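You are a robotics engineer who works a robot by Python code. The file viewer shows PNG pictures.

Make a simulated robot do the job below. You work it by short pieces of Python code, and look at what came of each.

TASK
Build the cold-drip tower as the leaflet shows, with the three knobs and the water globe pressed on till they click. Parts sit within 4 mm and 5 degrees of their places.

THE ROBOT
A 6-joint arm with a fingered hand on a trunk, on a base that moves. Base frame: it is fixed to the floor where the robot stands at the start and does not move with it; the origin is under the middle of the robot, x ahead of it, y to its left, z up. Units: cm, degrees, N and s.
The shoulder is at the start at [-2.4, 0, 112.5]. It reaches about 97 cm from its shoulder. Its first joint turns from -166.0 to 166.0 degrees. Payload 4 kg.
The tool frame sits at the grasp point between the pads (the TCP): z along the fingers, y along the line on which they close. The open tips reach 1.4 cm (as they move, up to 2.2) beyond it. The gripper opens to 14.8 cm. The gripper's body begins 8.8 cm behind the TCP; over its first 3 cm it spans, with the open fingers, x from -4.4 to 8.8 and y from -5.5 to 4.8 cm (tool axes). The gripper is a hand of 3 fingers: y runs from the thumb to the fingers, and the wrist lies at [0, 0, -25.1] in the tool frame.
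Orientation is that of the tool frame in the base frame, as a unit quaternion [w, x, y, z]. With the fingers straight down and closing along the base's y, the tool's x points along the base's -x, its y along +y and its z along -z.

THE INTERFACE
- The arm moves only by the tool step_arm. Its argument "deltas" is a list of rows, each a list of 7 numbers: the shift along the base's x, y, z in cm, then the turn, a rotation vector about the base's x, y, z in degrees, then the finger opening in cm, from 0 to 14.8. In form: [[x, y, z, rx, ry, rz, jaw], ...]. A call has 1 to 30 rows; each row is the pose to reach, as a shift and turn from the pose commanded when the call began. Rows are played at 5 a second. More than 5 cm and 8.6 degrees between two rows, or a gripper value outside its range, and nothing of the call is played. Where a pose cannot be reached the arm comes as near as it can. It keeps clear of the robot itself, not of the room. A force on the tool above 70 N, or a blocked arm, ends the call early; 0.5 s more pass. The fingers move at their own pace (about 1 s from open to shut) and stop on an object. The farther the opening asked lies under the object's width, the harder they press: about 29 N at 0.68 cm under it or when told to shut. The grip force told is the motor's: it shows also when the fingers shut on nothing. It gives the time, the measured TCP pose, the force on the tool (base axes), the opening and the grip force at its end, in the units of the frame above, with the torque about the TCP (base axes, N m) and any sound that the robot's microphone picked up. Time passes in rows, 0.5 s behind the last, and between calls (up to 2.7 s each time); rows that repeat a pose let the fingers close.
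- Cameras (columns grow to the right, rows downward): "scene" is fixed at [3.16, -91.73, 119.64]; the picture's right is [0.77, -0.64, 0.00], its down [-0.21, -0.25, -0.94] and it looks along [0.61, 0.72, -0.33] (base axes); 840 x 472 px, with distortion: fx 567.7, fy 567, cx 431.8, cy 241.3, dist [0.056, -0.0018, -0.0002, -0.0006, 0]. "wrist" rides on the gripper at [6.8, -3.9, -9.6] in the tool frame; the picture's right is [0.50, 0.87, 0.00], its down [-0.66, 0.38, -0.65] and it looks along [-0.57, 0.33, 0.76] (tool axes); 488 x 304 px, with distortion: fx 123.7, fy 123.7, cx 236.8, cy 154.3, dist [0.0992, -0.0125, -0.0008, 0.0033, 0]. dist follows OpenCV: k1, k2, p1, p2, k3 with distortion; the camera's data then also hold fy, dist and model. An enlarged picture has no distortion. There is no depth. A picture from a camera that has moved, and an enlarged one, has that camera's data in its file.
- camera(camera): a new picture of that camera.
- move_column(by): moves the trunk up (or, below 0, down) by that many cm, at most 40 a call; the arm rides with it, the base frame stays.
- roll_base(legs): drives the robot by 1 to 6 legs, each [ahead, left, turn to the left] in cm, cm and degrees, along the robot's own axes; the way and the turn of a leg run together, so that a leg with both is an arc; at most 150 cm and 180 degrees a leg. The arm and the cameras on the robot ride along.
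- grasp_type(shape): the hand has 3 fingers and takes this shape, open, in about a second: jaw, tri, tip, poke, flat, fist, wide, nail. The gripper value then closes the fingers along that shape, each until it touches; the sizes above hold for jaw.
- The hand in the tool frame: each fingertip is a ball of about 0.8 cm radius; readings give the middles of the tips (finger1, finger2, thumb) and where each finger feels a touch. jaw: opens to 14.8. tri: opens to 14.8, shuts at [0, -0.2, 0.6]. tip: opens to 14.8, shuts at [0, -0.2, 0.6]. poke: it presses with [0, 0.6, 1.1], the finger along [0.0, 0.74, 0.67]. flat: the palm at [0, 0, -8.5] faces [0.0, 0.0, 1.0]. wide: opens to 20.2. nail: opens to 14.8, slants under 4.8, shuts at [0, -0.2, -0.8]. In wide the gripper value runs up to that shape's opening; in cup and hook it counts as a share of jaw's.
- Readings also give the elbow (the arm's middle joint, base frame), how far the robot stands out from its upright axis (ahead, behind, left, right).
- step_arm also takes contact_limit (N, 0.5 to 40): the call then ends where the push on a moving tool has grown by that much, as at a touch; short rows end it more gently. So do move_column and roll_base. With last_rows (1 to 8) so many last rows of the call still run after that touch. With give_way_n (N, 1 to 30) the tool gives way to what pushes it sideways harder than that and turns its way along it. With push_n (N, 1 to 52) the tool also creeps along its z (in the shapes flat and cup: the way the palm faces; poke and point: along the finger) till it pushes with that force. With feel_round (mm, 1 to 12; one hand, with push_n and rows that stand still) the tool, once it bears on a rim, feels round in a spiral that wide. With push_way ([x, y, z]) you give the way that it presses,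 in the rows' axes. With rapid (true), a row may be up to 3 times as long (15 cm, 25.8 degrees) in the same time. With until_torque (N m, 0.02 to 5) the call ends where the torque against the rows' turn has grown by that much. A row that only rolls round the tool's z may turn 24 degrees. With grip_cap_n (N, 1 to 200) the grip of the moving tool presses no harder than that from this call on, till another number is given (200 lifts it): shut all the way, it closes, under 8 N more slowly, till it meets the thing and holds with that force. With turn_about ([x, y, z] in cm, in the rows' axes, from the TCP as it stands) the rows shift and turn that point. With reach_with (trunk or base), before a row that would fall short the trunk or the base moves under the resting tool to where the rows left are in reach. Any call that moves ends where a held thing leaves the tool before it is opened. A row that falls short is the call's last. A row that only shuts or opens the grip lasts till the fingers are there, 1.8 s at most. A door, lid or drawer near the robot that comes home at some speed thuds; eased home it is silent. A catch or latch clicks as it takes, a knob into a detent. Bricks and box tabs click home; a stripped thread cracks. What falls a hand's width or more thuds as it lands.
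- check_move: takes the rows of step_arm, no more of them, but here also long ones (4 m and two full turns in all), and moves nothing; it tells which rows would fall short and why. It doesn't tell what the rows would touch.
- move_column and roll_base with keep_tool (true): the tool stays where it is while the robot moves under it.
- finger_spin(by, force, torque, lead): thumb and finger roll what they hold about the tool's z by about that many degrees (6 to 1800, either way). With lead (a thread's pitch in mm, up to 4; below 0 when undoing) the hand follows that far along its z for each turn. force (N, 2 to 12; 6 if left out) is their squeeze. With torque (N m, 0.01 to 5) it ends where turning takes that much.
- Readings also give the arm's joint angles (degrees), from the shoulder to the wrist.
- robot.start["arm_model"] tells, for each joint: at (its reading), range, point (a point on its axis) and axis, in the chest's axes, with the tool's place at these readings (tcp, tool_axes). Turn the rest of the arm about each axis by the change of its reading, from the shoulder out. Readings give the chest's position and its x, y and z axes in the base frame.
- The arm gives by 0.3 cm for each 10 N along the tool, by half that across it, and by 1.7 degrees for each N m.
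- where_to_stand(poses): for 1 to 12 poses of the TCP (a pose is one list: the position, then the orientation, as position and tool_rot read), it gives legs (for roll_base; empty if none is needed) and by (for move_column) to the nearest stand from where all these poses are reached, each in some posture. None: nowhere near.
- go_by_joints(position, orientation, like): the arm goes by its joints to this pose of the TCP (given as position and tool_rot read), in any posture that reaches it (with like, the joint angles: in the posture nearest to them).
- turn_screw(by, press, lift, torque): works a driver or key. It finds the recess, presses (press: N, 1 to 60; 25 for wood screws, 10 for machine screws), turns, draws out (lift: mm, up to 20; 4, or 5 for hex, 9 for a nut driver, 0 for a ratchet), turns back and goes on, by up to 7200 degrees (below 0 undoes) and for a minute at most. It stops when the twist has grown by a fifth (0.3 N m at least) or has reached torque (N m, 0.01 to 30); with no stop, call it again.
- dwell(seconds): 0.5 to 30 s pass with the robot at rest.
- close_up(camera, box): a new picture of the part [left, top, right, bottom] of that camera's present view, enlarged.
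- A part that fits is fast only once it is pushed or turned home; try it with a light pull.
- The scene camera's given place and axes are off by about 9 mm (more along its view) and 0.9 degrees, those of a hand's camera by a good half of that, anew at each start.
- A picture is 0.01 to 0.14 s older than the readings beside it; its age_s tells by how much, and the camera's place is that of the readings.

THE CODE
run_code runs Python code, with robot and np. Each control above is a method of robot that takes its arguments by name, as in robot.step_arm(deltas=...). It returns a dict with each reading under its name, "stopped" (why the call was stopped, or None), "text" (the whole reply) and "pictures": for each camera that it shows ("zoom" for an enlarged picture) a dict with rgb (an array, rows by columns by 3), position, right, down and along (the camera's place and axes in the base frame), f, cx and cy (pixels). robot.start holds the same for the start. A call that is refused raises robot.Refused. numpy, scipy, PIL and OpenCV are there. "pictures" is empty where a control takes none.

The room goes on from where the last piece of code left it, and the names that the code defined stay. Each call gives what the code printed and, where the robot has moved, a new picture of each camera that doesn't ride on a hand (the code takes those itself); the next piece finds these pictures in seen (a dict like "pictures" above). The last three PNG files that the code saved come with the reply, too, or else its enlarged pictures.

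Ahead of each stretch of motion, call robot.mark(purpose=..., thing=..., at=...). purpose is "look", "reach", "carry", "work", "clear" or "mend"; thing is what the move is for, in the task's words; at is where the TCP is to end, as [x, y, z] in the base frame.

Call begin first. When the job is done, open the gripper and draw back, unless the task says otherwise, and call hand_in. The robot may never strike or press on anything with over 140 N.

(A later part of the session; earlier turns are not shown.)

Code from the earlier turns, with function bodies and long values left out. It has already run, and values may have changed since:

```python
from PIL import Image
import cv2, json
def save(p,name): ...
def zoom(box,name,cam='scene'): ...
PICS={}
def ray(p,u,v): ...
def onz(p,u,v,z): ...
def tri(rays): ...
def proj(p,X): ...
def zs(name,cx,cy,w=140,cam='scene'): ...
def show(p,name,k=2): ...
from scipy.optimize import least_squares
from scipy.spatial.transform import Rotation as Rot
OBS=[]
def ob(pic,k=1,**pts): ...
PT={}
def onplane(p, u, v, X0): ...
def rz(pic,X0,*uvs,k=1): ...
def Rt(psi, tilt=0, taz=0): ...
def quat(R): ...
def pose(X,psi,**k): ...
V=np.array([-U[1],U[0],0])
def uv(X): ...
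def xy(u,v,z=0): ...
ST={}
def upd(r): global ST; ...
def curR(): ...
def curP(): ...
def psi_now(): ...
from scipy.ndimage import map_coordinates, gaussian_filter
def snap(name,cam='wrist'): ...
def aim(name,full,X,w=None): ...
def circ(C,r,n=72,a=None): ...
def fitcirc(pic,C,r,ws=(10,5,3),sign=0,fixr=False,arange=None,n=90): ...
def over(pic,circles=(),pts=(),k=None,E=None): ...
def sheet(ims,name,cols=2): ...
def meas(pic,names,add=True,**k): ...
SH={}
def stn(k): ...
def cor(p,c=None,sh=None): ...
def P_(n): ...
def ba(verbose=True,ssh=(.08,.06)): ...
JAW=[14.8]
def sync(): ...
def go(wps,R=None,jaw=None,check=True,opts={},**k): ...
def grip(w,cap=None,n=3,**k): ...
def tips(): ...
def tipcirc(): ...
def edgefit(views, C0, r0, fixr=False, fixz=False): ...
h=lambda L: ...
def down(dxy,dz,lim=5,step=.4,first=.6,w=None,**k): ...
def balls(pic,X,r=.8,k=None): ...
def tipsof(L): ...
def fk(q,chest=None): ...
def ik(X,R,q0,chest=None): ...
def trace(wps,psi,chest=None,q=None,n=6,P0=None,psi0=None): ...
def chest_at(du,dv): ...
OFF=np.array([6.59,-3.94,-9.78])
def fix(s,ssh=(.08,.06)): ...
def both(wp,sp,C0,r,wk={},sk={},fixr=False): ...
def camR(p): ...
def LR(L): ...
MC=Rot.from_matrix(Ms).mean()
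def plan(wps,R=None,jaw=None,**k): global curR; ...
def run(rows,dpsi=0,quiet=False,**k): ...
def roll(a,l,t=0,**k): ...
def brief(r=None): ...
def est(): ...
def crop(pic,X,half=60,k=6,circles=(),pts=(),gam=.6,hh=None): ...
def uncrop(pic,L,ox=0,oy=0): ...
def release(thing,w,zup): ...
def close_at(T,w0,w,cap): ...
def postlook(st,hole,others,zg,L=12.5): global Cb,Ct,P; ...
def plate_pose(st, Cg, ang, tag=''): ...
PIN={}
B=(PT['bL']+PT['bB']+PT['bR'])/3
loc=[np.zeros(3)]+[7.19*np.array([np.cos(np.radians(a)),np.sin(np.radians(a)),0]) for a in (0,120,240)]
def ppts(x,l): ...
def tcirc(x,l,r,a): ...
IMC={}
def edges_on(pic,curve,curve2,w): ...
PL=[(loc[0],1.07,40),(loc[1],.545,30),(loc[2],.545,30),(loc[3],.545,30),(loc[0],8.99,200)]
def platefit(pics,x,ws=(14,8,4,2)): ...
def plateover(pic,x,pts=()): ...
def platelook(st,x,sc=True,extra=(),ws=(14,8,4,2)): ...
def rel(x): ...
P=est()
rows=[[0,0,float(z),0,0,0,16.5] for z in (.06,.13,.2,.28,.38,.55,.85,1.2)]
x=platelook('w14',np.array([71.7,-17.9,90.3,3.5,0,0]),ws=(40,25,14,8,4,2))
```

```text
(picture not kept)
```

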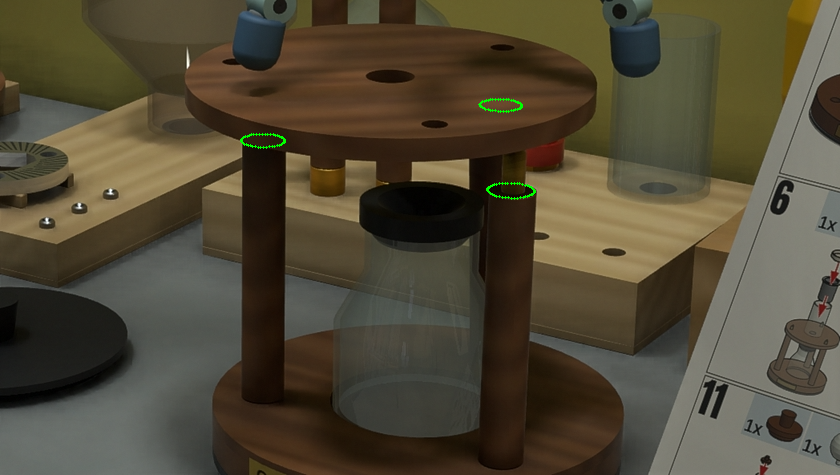

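```python
P=est(); T=np.array([x[0]-.08,x[1]+.08,88.87])
robot.mark(purpose='mend',thing='middle plate',at=T.tolist())
go([[T[0],T[1],92.3],T],17.85,20.0,P0=P,vmax=1.0,blend=1,jaw_span=(0,.3))
print(est(),ST['fingertips'])
close_at(T,19.2,17.0,15)
def inhand(x,st):
    p=P_(st); Rc=np.array([p['right'],p['down'],p['along']]).T; Rtool=Rc@MC.as_matrix().T
    q=Rtool.T@(x[:3]-p['position'])+OFF; nz=Rtool.T@(ppts(x,np.array([0,0,1.]))-x[:3]); ex=Rtool.T@(ppts(x,np.array([1.,0,0]))-x[:3])
    print('in hand: centre',q.round(3),'normal',nz[:2].round(4),'yaw %.2f'%np.degrees(np.arctan2(ex[1],-ex[0])))
x=platelook('w15',x,sc=False); inhand(x,'w15'); rel(x)
aim('s_m2','s0',B+[0,0,16],170); save(PICS['s_m2'],'y3.png')
```

```text
t 96.7 P [71.37, -17.76, 88.96] psi 17.9 zax [-0.     0.002] F [0.0, 0.4, 0.1] M [0.0, -0.02, -0.02] w 19.96 gf 0.1 stopped None
[ 71.35348793 -17.81131191  88.89284991] [[9.38, 5.36, -1.06], [-9.43, 5.46, -1.08], [-0.01, -10.81, -1.34]]
trim [-0.06 -0.   -0.02]
t 98.4 P [71.34, -17.74, 89.01] psi 17.9 zax [-0.003  0.006] F [0.6, 0.4, 2.5] M [0.1, 0.03, 0.05] w 18.29 gf 15.6 stopped None
   mean force : [-0.34, -0.01, 2.37]
   touch : [[7.58, 4.25, -1.48], [-7.55, 4.42, -1.64], [0.06, -9.24, -1.56]]
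[[8.31, 4.74, -0.27], [-8.45, 4.75, -0.29], [0.0, -9.82, -0.55]] (array([-0.07, -0.13]), 9.69, array([-0.27, -0.29, -0.55])) [ 71.27 -17.76  88.98]
plate [71.35, -18.05, 90.35, 2.79, -0.15, -0.05] inl 222 of 231 med 0.24
in hand: centre [-0.223 -0.465 -1.187] normal [0.0049 0.0074] yaw -14.39
bL tip in plate frame [-3.11  4.86 -1.07] r 5.77
bB tip in plate frame [ 8.73  1.4  -1.09] r 8.84
bR tip in plate frame [-0.12 -7.19 -1.11] r 7.19
finger [-9.32  2.7  -1.04] r 9.70
finger [ 6.86  7.09 -1.04] r 9.86
finger [ 2.51 -9.18 -0.9 ] r 9.52
at 98 s; pictures: scene, y1.png, y3.png
```

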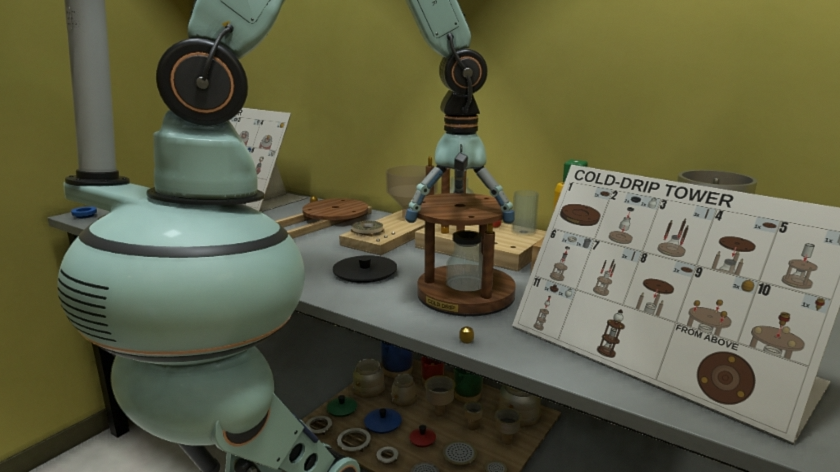

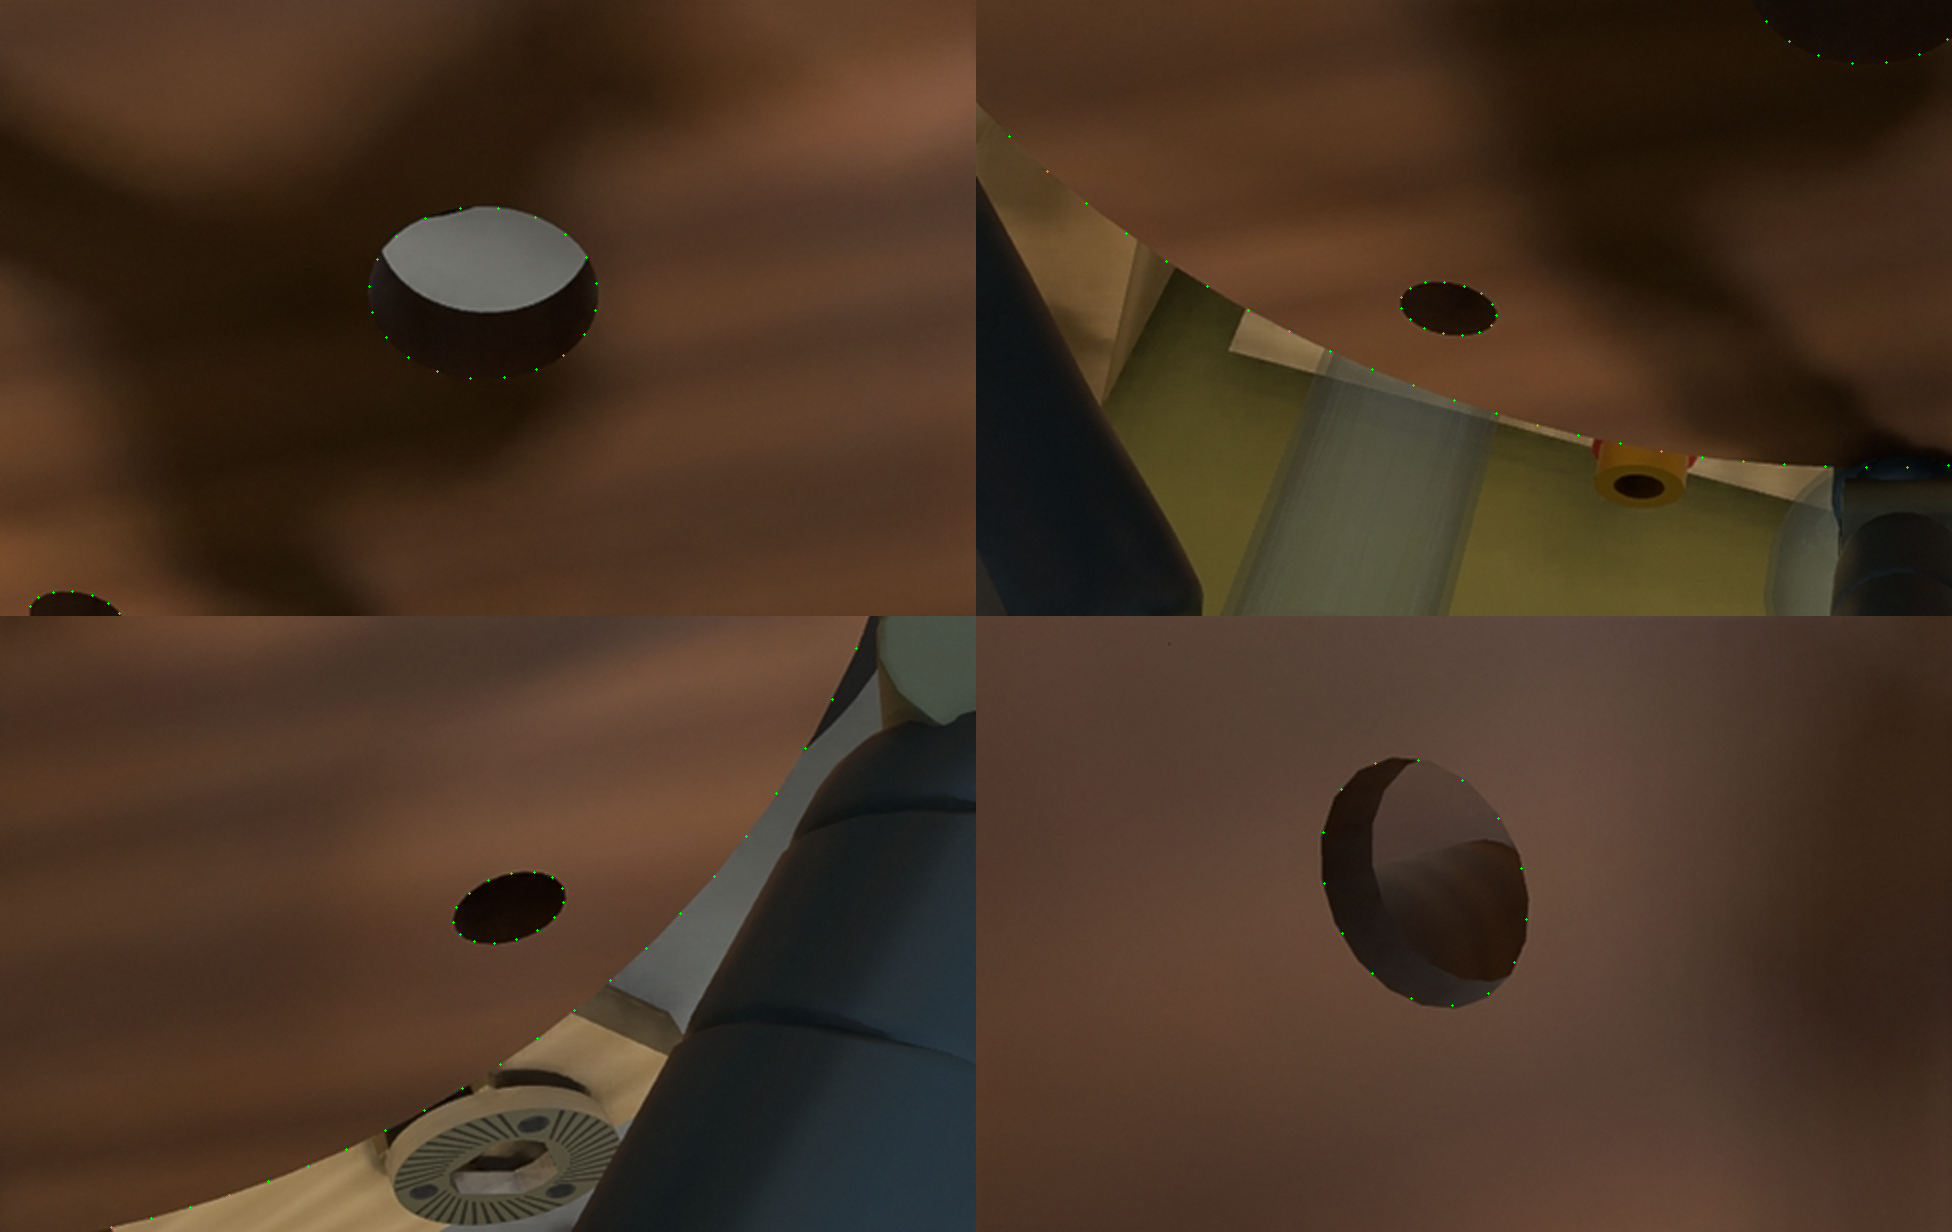

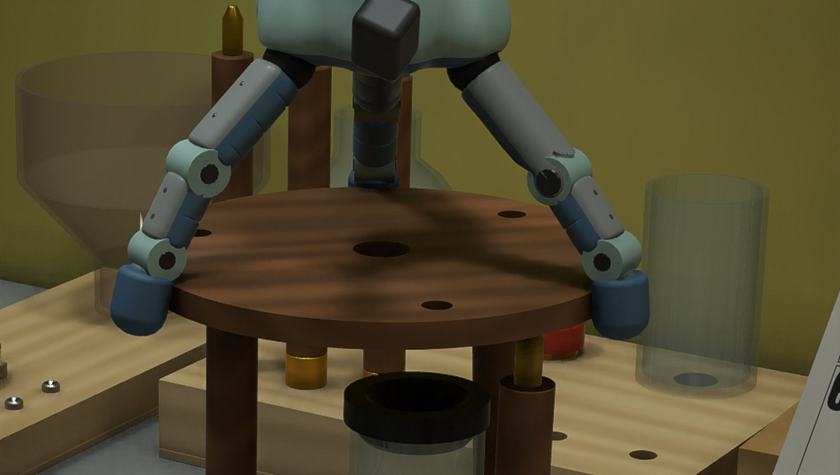

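```python
def inhand(x,st):
    p=P_(st); Rc=np.array([PICS[st]['right'],PICS[st]['down'],PICS[st]['along']]).T; Rtool=Rc@MC.as_matrix().T
    q=Rtool.T@(x[:3]-PICS[st]['position']-(SH[st][:3] if st in SH else 0))+OFF; nz=Rtool.T@(ppts(x,np.array([0,0,1.]))-x[:3]); ex=Rtool.T@(ppts(x,np.array([1.,0,0]))-x[:3])
    print('in hand: centre',q.round(3),'normal',nz[:2].round(4),'yaw %.2f'%np.degrees(np.arctan2(ex[1],-ex[0])))
inhand(x,'w15')
P=est()
robot.mark(purpose='mend',thing='middle plate',at=[float(P[0]+1.83),float(P[1]-.21),86.7])
rows=[[0,0,z,0,0,0,17.0] for z in (.15,.4,.65)]+[[1.83*f,-.21*f,.75,0,0,14.3*f,17.0] for f in (.06,.2,.38,.58,.77,.92,1)]
run(rows,14.3); print(ST['fingertips'])
x=platelook('w16',np.array([73.25,-18.23,91.05,17.1,0,0]),ws=(20,14,8,4,2)); inhand(x,'w16'); rel(x)
for n,i in [('bB',1),('bL',2),('bR',3)]: print(n,(PT[n]-ppts(x,loc[i]-[0,0,1.05])).round(2))
aim('s_m2','s0',B+[0,0,11],170); Image.fromarray(over('s_m2',[(PT[n]+[0,0,12.48],.98) for n in PIN])).save('y3.png')
```

```text
in hand: centre [-0.086 -0.216 -1.355] normal [0.0023 0.0073] yaw -15.02
t 100.7 P [73.08, -18.02, 89.65] psi 32.0 zax [0. 0.] F [-0.3, 0.7, -2.0] M [0.01, -0.04, 0.0] w 18.31 gf 14.9 stopped None
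   touch : [[7.63, 4.26, -1.37], [-7.55, 4.35, -1.51], [0.0, -9.18, -1.54]]
[[8.29, 4.68, -0.28], [-8.26, 4.78, -0.27], [0.0, -9.82, -0.55]]
plate [73.22, -18.26, 90.85, 16.87, -0.77, -0.48] inl 322 of 467 med 0.64
in hand: centre [-0.067 -0.233 -1.35 ] normal [0.0002 0.0158] yaw -15.05
bL tip in plate frame [-3.58  6.24 -1.48] r 7.19
bB tip in plate frame [ 7.07  0.   -1.62] r 7.07
bR tip in plate frame [-3.6  -6.17 -1.67] r 7.15
finger [-9.31  2.59 -0.93] r 9.67
finger [ 6.63  7.02 -0.94] r 9.66
finger [ 2.48 -9.23 -0.89] r 9.56
bB [  0.04   0.06 -15.37]
bL [ 1.000e-02  6.000e-02 -1.522e+01]
bR [  0.02   0.03 -15.41]
at 101 s; pictures: scene, y1.png, y3.png
```

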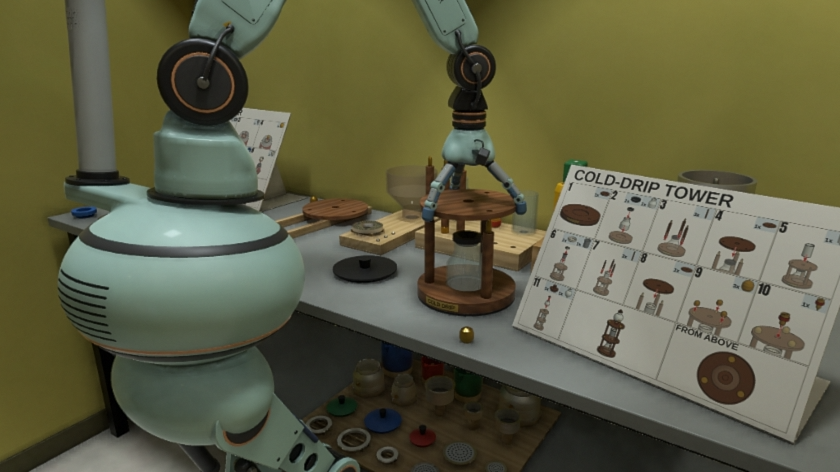

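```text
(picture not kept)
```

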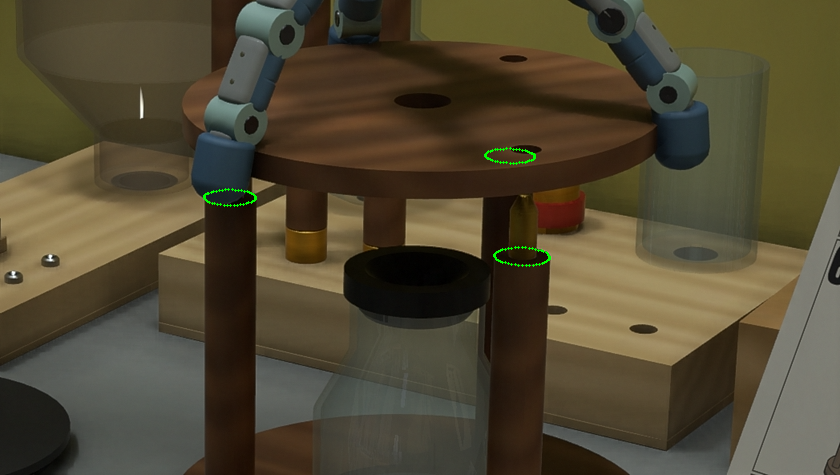

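```python
xw=platefit(['w16_h%d'%i for i in range(4)],x,ws=(4,2)); inhand(xw,'w16')
z0=est()[2]
down([0,0],3.3,lim=6,first=.5,step=.4)
print('sank',z0-est()[2],ST['fingertips'])
x=platelook('w17',np.array([73.25,-18.23,88.0,17.1,0,0]),sc=False,ws=(20,14,8,4,2)); inhand(x,'w17')
aim('s_m2','s0',B+[0,0,11],170); save(PICS['s_m2'],'y3.png')
```

```text
plate [73.23, -18.26, 90.81, 16.97, -0.42, -0.46] inl 225 of 240 med 0.24
in hand: centre [-0.078 -0.238 -1.311] normal [0.0031 0.0103] yaw -14.95
t 103.3 P [73.12, -18.01, 86.6] psi 31.9 zax [-0.001  0.002] F [-0.4, -0.5, 0.4] M [0.09, 0.11, 0.03] w 18.34 gf 14.9 stopped stopped in row 9: the force on the tool changed by as much as was asked; the commanded pose now lies on the row's line, as far along as the tool got
   touch : [[7.62, 4.33, -1.53], [-7.61, 4.43, -1.53], [0.0, -9.16, -1.58]]
sank 2.93820757512259 [[8.29, 4.68, -0.28], [-8.29, 4.72, -0.25], [0.0, -9.82, -0.55]]
plate [73.24, -18.18, 87.94, 17.01, -0.21, -0.05] inl 188 of 202 med 0.24
in hand: centre [-0.062 -0.258 -1.327] normal [0.0004 0.0064] yaw -14.84
at 103 s; pictures: scene, y1.png, y3.png
```

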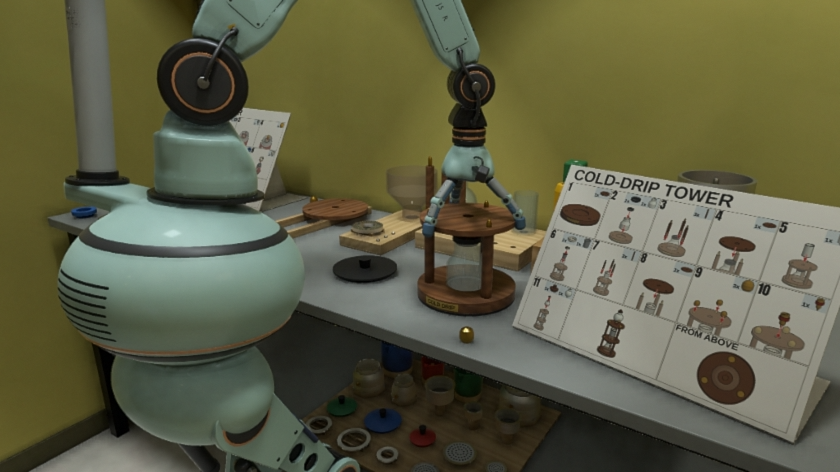

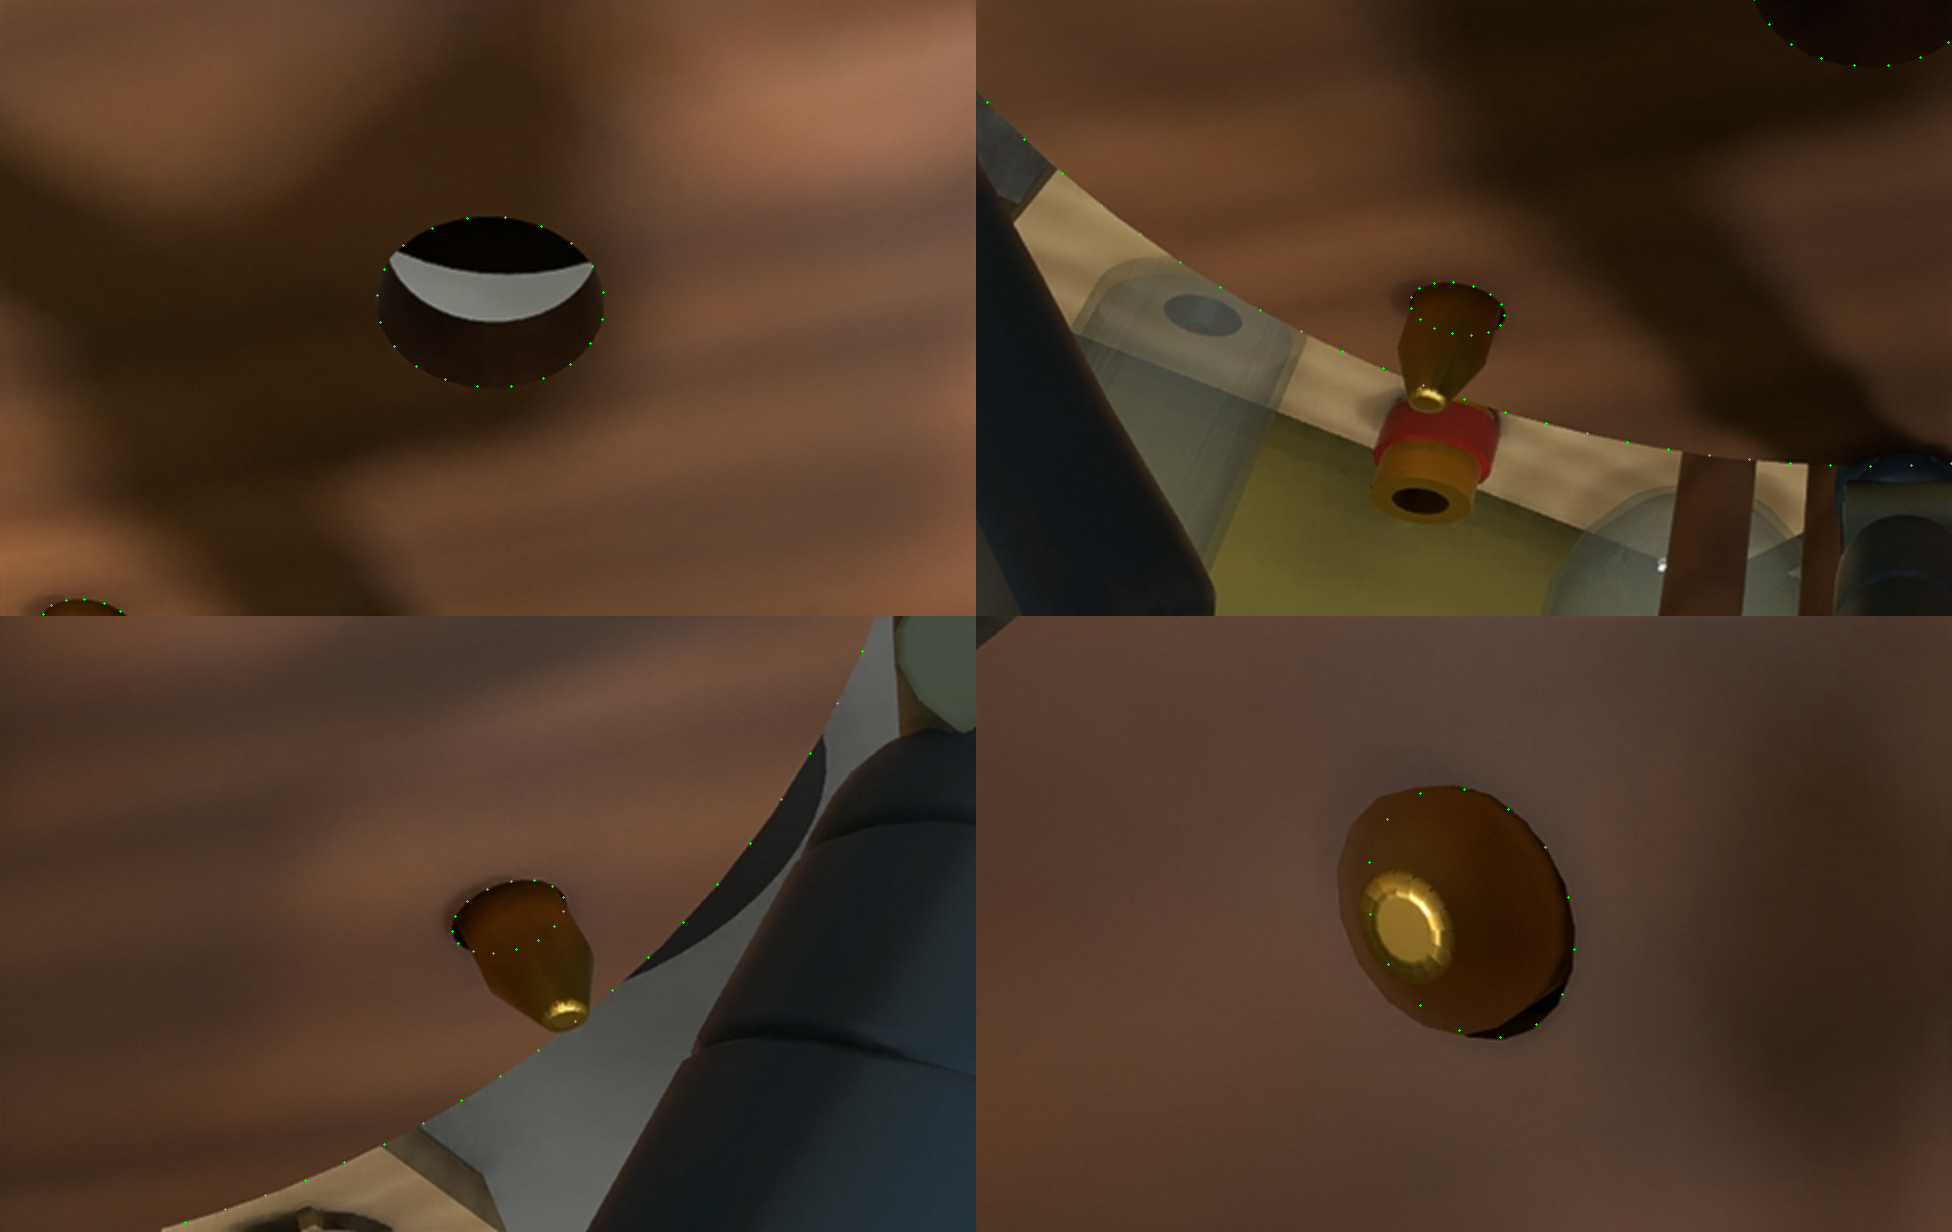

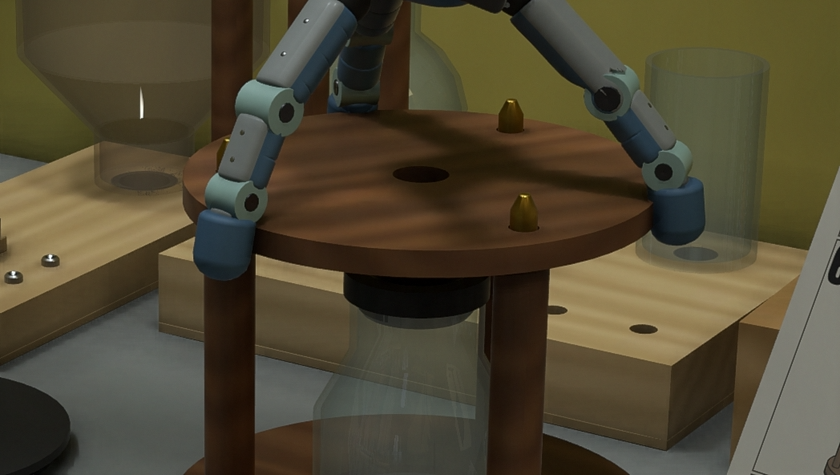

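```python
def flat(r): o,d=r; d=d.copy(); o=o.copy(); d[2]=0; o[2]=0; return o,d/np.linalg.norm(d)
rs=[flat(ray(P_('s_hand'),346,60)),flat(ray(P_('w0'),1200/3,856/3)),flat(ray(P_('w1'),1165/3,868/3))]
A=np.array([[-d[1],d[0]] for o,d in rs]); b=np.array([-d[1]*o[0]+d[0]*o[1] for o,d in rs]); c=np.linalg.lstsq(A,b,rcond=None)[0]; print('room corner',uv([*c,0]),A@c-b)
zt=PT['tcorner'][2]
print('back edge',uv(onz(P_('s_plates'),500,130,zt)),uv(onz(P_('s_plates'),838,196,zt)),uv(onz(P_('w12_h1'),(1045-976)/2,135/2,zt)) if 0 else '')
Cc,rc=both('w6_cyl','s_pins',np.array([102.27,-7.28,86.0]),2.85,dict(ws=(14,7,3,2),sign=-1,arange=(170,400)),dict(ws=(10,5,3,2),sign=-1,arange=(-40,140)))
Cv,rv=both('w6_valve','s_pins',np.array([99.82,.31,79.2]),.75,dict(ws=(14,7,3,2),sign=1),dict(ws=(8,5,3,2),sign=1))
print(Cc,uv(Cc),Cv)
sheet([over('w6_cyl',[(Cc,rc),(Cv,rv)]),over('s_pins',[(Cc,rc),(Cv,rv)])],'z1.png')
```

```text
room corner [98.4 78.1  0. ] [ 0.10384744 -0.09540766 -0.00869419]
back edge [100.6  34.1  71.7] [100.9  10.8  71.7] 
Traceback (most recent call last):
  File "code64", line 7, in <module>
    Cc,rc=both('w6_cyl','s_pins',np.array([102.27,-7.28,86.0]),2.85,dict(ws=(14,7,3,2),sign=-1,arange=(170,400)),dict(ws=(10,5,3,2),sign=-1,arange=(-40,140)))
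          ~~~~^^^^^^^^^^^^^^^^^^^^^^^^^^^^^^^^^^^^^^^^^^^^^^^^^^^^^^^^^^^^^^^^^^^^^^^^^^^^^^^^^^^^^^^^^^^^^^^^^^^^^^^^^^^^^^^^^^^^^^^^^^^^^^^^^^^^^^^^^^^^^^^^
  File "code35", line 10, in both
    C,rr,e=edgefit([(wp,f['E']),(sp,g['E'])],C0,r,fixr=fixr); print('  fit',C,rr,e,'inl %.2f %.2f'%(f['inl'],g['inl']),f['C'][:2].round(2),g['C'][:2].round(2)); return C,rr
                                    ~^^^^^
TypeError: 'NoneType' object is not subscriptable
at 103 s; pictures: none, as the robot has not moved
```

```python
for q in [(1262,0),(1170,130),(1060,280)]: print('side wall foot',uv(onz(P_('w0'),q[0]/3,q[1]/3,0)))
o,d=rs[0]
for v_ in (81,83,85,87): print(v_,uv(o+d*(v_-o@V)/(d@V)))
print(rz('s_pins',np.array([102.27,-7.28,80]),(694,22),(839,27),(682,250),(829,256)))
X,e=tri([ray(P_('s_pins'),767,24),ray(P_('w6_cyl'),468/2,468/2)]); print(X,e)
Cc,rc=both('w6_cyl','s_pins',X,2.85,dict(ws=(7,3,2),sign=-1,arange=(170,400)),dict(ws=(5,3,2),sign=-1,arange=(-40,140)))
X,e=tri([ray(P_('s_pins'),577,157),ray(P_('w6_valve'),(1479-976)/2,334/2)]); print(X,e)
Cv,rv=both('w6_valve','s_pins',X,.8,dict(ws=(7,3,2),sign=1),dict(ws=(4,3,2),sign=1))
print(Cc,uv(Cc),Cv)
sheet([over('w6_cyl',[(Cc,rc),(Cv,rv)]),over('s_pins',[(Cc,rc),(Cv,rv)])],'z1.png')
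im=over('w6',k=3); p=P_('w6')
for u_,col in [(100.7,(0,255,0))]:
    for v_ in np.arange(-70,60,2):
        a,b=proj(p,xy(u_,v_,zt))[0]; cv2.circle(im,(int(a*3),int(b*3)),2,col,-1)
Image.fromarray((255*(im/255.)**.6).astype(np.uint8)).save('z2.png')
zoom([100,0,460,200],'z3.png')
```

```text
side wall foot [-2.1 81.7  0. ]
side wall foot [14.4 83.6  0. ]
side wall foot [42.4 86.3  0. ]
81 [100.7  81.    0. ]
83 [102.2  83.    0. ]
85 [103.6  85.    0. ]
87 [105.1  87.    0. ]
[(-2.89, 85.21), (2.67, 85.28), (-2.88, 75.84), (2.89, 75.94)]
[102.07716969  -7.39334266  85.3253287 ] [np.float64(0.04619507433645897), np.float64(0.04619507433644154)]
  fit [102.451  -7.147  85.088] 2.904 0.22 inl 0.96 0.53 [102.24  -7.28] [101.81  -7.58]
[100.02737295   0.50620361  78.4582556 ] [np.float64(0.0056709626877902465), np.float64(0.005670962687790513)]
  fit [100.017   0.458  78.506] 0.831 0.19 inl 1.00 1.00 [100.05   0.49] [100.12   0.58]
[102.451  -7.147  85.088] [ 95.9 -36.8  85.1] [100.017   0.458  78.506]
at 103 s; pictures: z1.png, z2.png, z3.png
```

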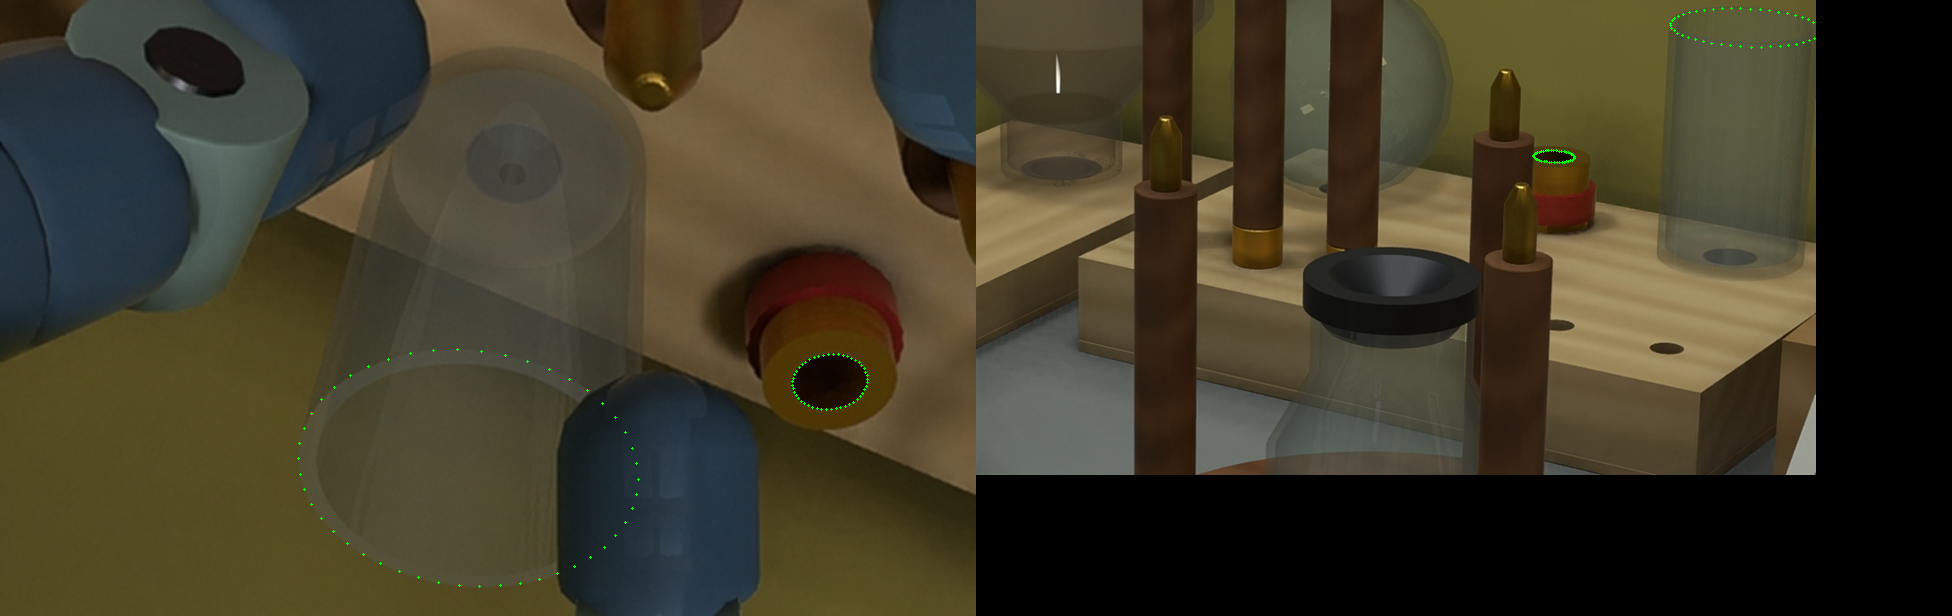

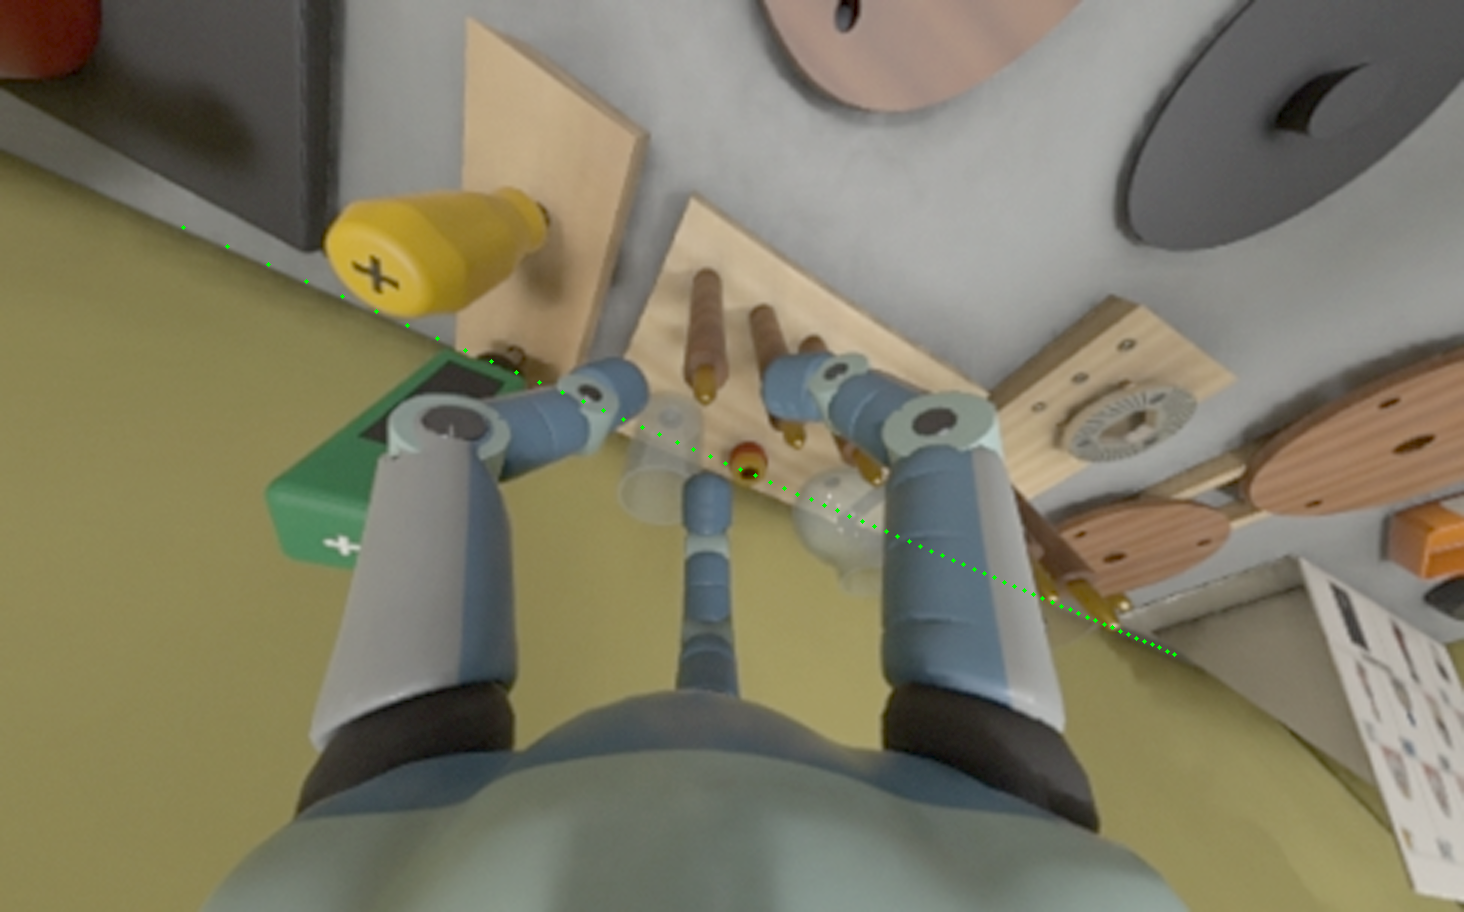

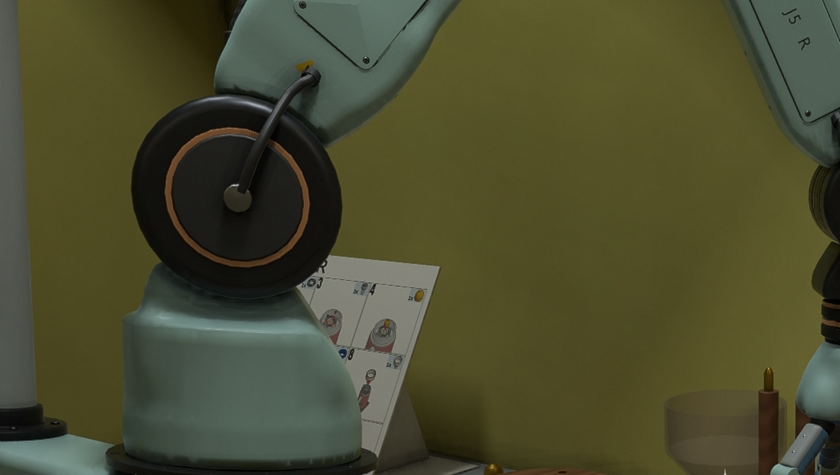

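```python
w=snap('wt')
for a,b in [((440,0),(1110,205)),((925,0),(815,295))]:
    A_=onz(P_('w0'),a[0]/3,a[1]/3,0); B_=onz(P_('w0'),b[0]/3,b[1]/3,0); print('tile line heading',np.degrees(np.arctan2(*(B_-A_)[1::-1])).round(1))
aim('wt_c','wt',xy(103,85,90),130)
g=lambda im,gam=.6:(255*np.clip(im/np.percentile(im,99),0,1)**gam).astype(np.uint8)
def vline(pic,X,k):
    im=g(over(pic,k=k))
    for j,XX in enumerate(X):
        for z in np.arange(60,130,4):
            a,b=proj(P_(pic),[XX[0],XX[1],z])[0]; cv2.circle(im,(int(a*k),int(b*k)),2,[(255,0,0),(0,255,0),(0,0,255)][j],-1)
    return im
X=[o+d*(v_-o@V)/(d@V) for v_ in (80,88,96)]
Image.fromarray(vline('wt_c',X,2)).save('z1.png'); Image.fromarray(vline('w6',X,3)[500:,900:]).resize((1128,824)).save('z2.png'); Image.fromarray(vline('w1',X,3)[500:,900:]).resize((1128,824)).save('z3.png')
```

```text
tile line heading 106.9
tile line heading 18.6
at 103 s; pictures: z1.png, z2.png, z3.png
```

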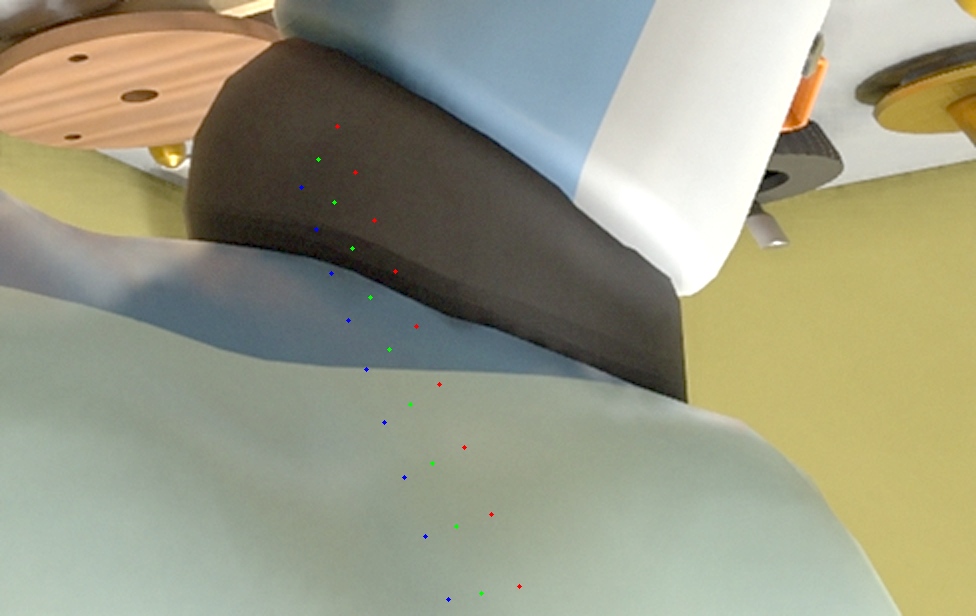

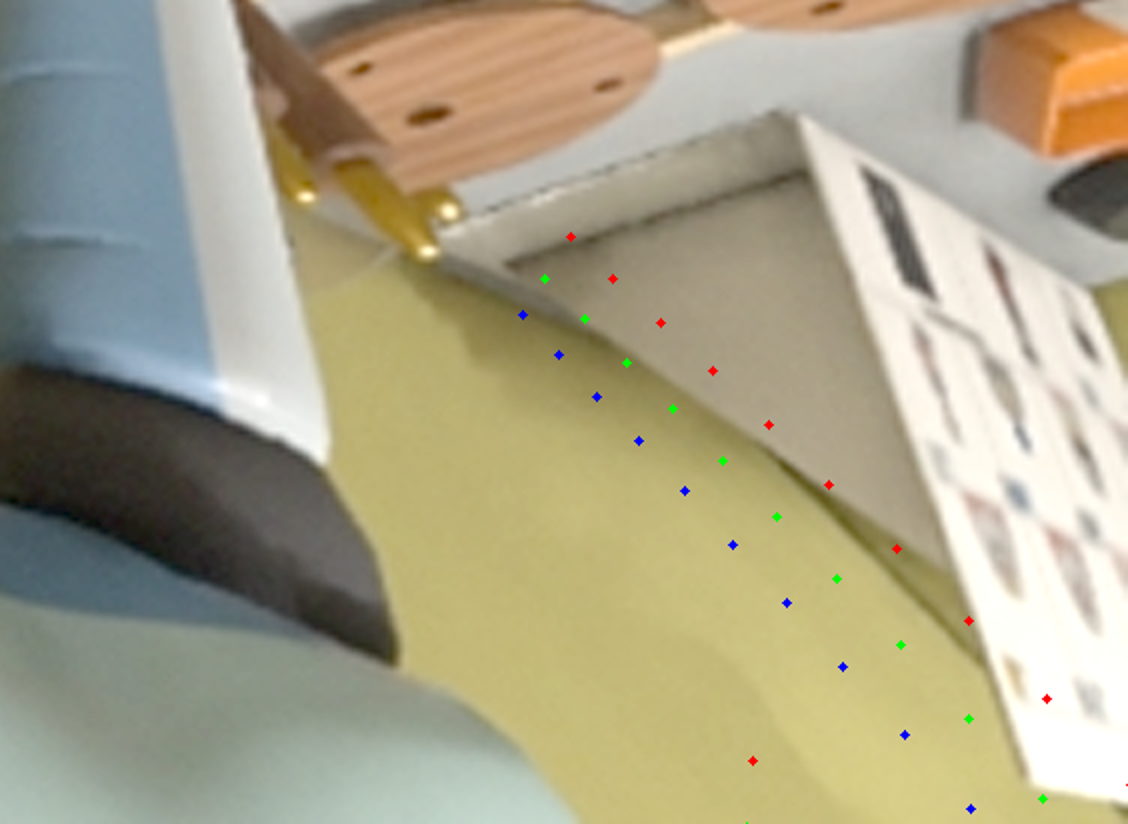

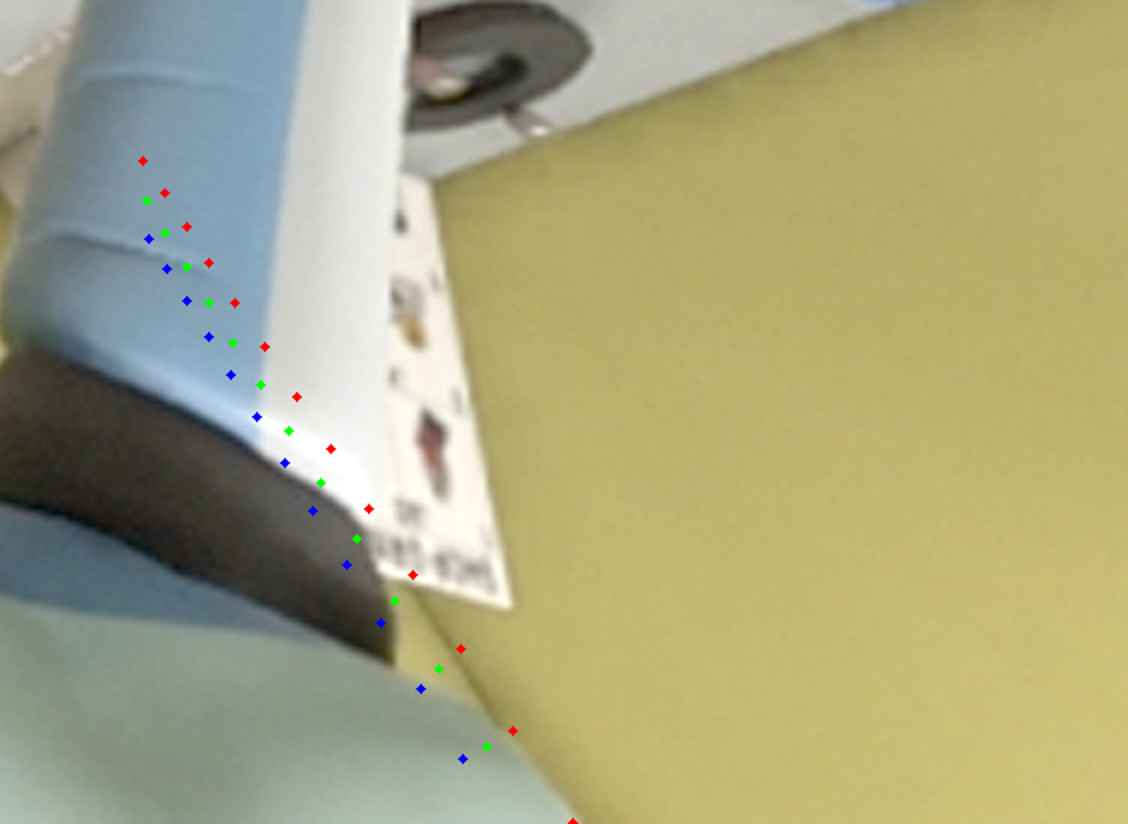

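```python
PT['cyl']=np.array([102.33,-7.22,85.17]); PT['valve']=Cv.copy()
OBS_=list(OBS)
P=est(); robot.mark(purpose='clear',thing='middle plate',at=[float(P[0]),float(P[1]),94])
grip(20.2,n=2,quiet=True)
C=PT['cyl']; RC=(-73,Rt(-73,6,17)); print(RC[1].as_matrix()[:,2])
robot.mark(purpose='reach',thing='glass tube',at=[float(C[0]),float(C[1]),84.3])
rows,dp=plan([[P[0],P[1],96],[C[0]-1.0,C[1]-.3,96],[C[0]-.5,C[1]-.15,88.8]],RC,7.8,P0=P,blend=3.5,rot_span=(.13,.88),jaw_span=(.12,.6),wmax=8.2)
print(len(rows),np.round(rows,1)); print(robot.check_move(deltas=rows)['text'])
```

```text
[ 0.09996107  0.03056116 -0.9945219 ]
28 [[ 0.000e+00  0.000e+00  5.000e-01  0.000e+00  0.000e+00  0.000e+00
   2.020e+01]
 [ 0.000e+00  0.000e+00  1.600e+00  0.000e+00  0.000e+00  0.000e+00
   2.020e+01]
 [ 0.000e+00  0.000e+00  3.200e+00  0.000e+00  0.000e+00  0.000e+00
   2.020e+01]
 [ 0.000e+00  0.000e+00  5.100e+00  0.000e+00  0.000e+00  0.000e+00
   2.020e+01]
 [ 1.000e-01  0.000e+00  6.900e+00  1.000e-01  1.000e-01 -2.100e+00
   1.960e+01]
 [ 9.000e-01  3.000e-01  8.600e+00  3.000e-01  2.000e-01 -6.100e+00
   1.870e+01]
 [ 2.500e+00  9.000e-01  9.300e+00  6.000e-01  3.000e-01 -1.100e+01
   1.760e+01]
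 [ 4.200e+00  1.600e+00  9.400e+00  9.000e-01  4.000e-01 -1.650e+01
   1.640e+01]
 [ 6.000e+00  2.200e+00  9.400e+00  1.200e+00  5.000e-01 -2.260e+01
   1.510e+01]
 [ 7.700e+00  2.900e+00  9.400e+00  1.600e+00  5.000e-01 -2.930e+01
   1.370e+01]
 [ 9.500e+00  3.500e+00  9.400e+00  2.000e+00  5.000e-01 -3.620e+01
   1.240e+01]
 [ 1.120e+01  4.200e+00  9.400e+00  2.500e+00  5.000e-01 -4.350e+01
   1.110e+01]
 [ 1.300e+01  4.800e+00  9.400e+00  3.000e+00  4.000e-01 -5.080e+01
   9.900e+00]
 [ 1.470e+01  5.500e+00  9.400e+00  3.500e+00  2.000e-01 -5.820e+01
   8.900e+00]
 [ 1.650e+01  6.100e+00  9.400e+00  4.000e+00 -0.000e+00 -6.550e+01
   8.100e+00]
 [ 1.820e+01  6.700e+00  9.400e+00  4.400e+00 -3.000e-01 -7.260e+01
   7.800e+00]
 [ 2.000e+01  7.400e+00  9.400e+00  4.900e+00 -6.000e-01 -7.940e+01
   7.800e+00]
 [ 2.170e+01  8.000e+00  9.400e+00  5.300e+00 -1.000e+00 -8.580e+01
   7.800e+00]
 [ 2.350e+01  8.700e+00  9.400e+00  5.700e+00 -1.400e+00 -9.160e+01
   7.800e+00]
 [ 2.520e+01  9.300e+00  9.400e+00  6.000e+00 -1.800e+00 -9.680e+01
   7.800e+00]
 [ 2.690e+01  1.000e+01  8.900e+00  6.300e+00 -2.100e+00 -1.012e+02
   7.800e+00]
 [ 2.810e+01  1.040e+01  7.600e+00  6.500e+00 -2.400e+00 -1.047e+02
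   7.800e+00]
 [ 2.850e+01  1.050e+01  6.100e+00  6.500e+00 -2.400e+00 -1.050e+02
   7.800e+00]
 [ 2.860e+01  1.060e+01  4.900e+00  6.500e+00 -2.400e+00 -1.050e+02
   7.800e+00]
 [ 2.860e+01  1.060e+01  3.900e+00  6.500e+00 -2.400e+00 -1.050e+02
   7.800e+00]
 [ 2.870e+01  1.060e+01  3.200e+00  6.500e+00 -2.400e+00 -1.050e+02
   7.800e+00]
 [ 2.870e+01  1.060e+01  2.700e+00  6.500e+00 -2.400e+00 -1.050e+02
   7.800e+00]
 [ 2.870e+01  1.060e+01  2.200e+00  6.500e+00 -2.400e+00 -1.050e+02
   7.800e+00]]
every row is in reach
fingertips at the last pose, as now bent (base frame): [[104.2, 3.1, 90.3], [109.8, -15.0, 90.6], [91.4, -10.6, 89.0]]
at 105 s; pictures: scene
```

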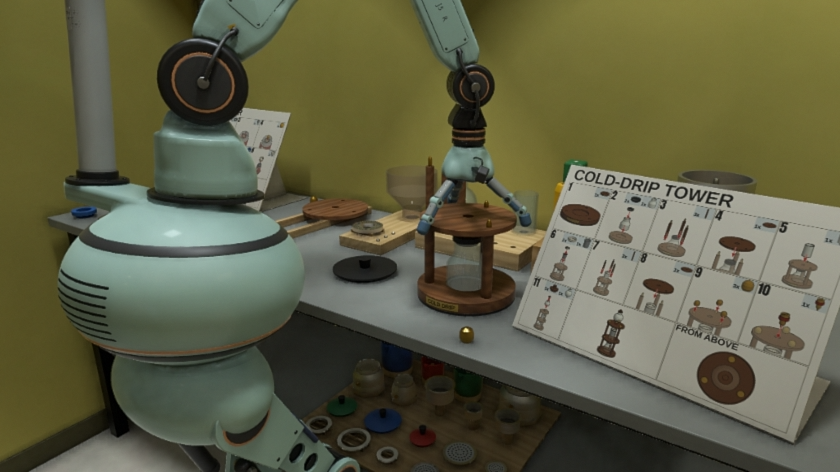

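```python
np.set_printoptions(suppress=True)
run(rows,dp); print(ST['fingertips'],tipcirc(),ST['joint angles'],est())
w=snap('w18'); show(w,'z1.png',3)
aim('w18_cyl','w18',C-[0,0,1.5],130); aim('w18_valve','w18',PT['valve'],110); aim('s_t1','s0',C+[0,0,8],260); aim('s_t2','s0',C+[0,0,-3],140)
f=fitcirc('w18_cyl',C,2.9,ws=(12,6,3,2),sign=-1); print(f['C']-C,f['r'],f['inl'])
sheet([over('w18_cyl',[(f['C'],f['r'])]),over('w18_valve',[(PT['valve'],.83)]),over('s_t1'),over('s_t2',[(C,2.9)])],'z2.png')
```

```text
t 111.1 P [101.85, -7.33, 88.78] psi -73.3 zax [0.098 0.032] F [0.1, 0.7, 0.4] M [-0.03, 0.02, -0.01] w 7.7 gf 0.1 stopped None
[[3.96, 2.23, 0.51], [-3.96, 2.29, 0.43], [0.02, -4.66, 0.59]] (array([-0.02, -0.07]), 4.59, array([0.51, 0.43, 0.59])) [22.4, 52.5, 0.0, 61.3, 6.6, 53.8, -25.5] [101.89639281  -7.35790207  88.81179797]
[ 0.16352305 -0.02706335  0.        ] 2.9047303783692664 1.0
at 111 s; pictures: scene, z1.png, z2.png
```

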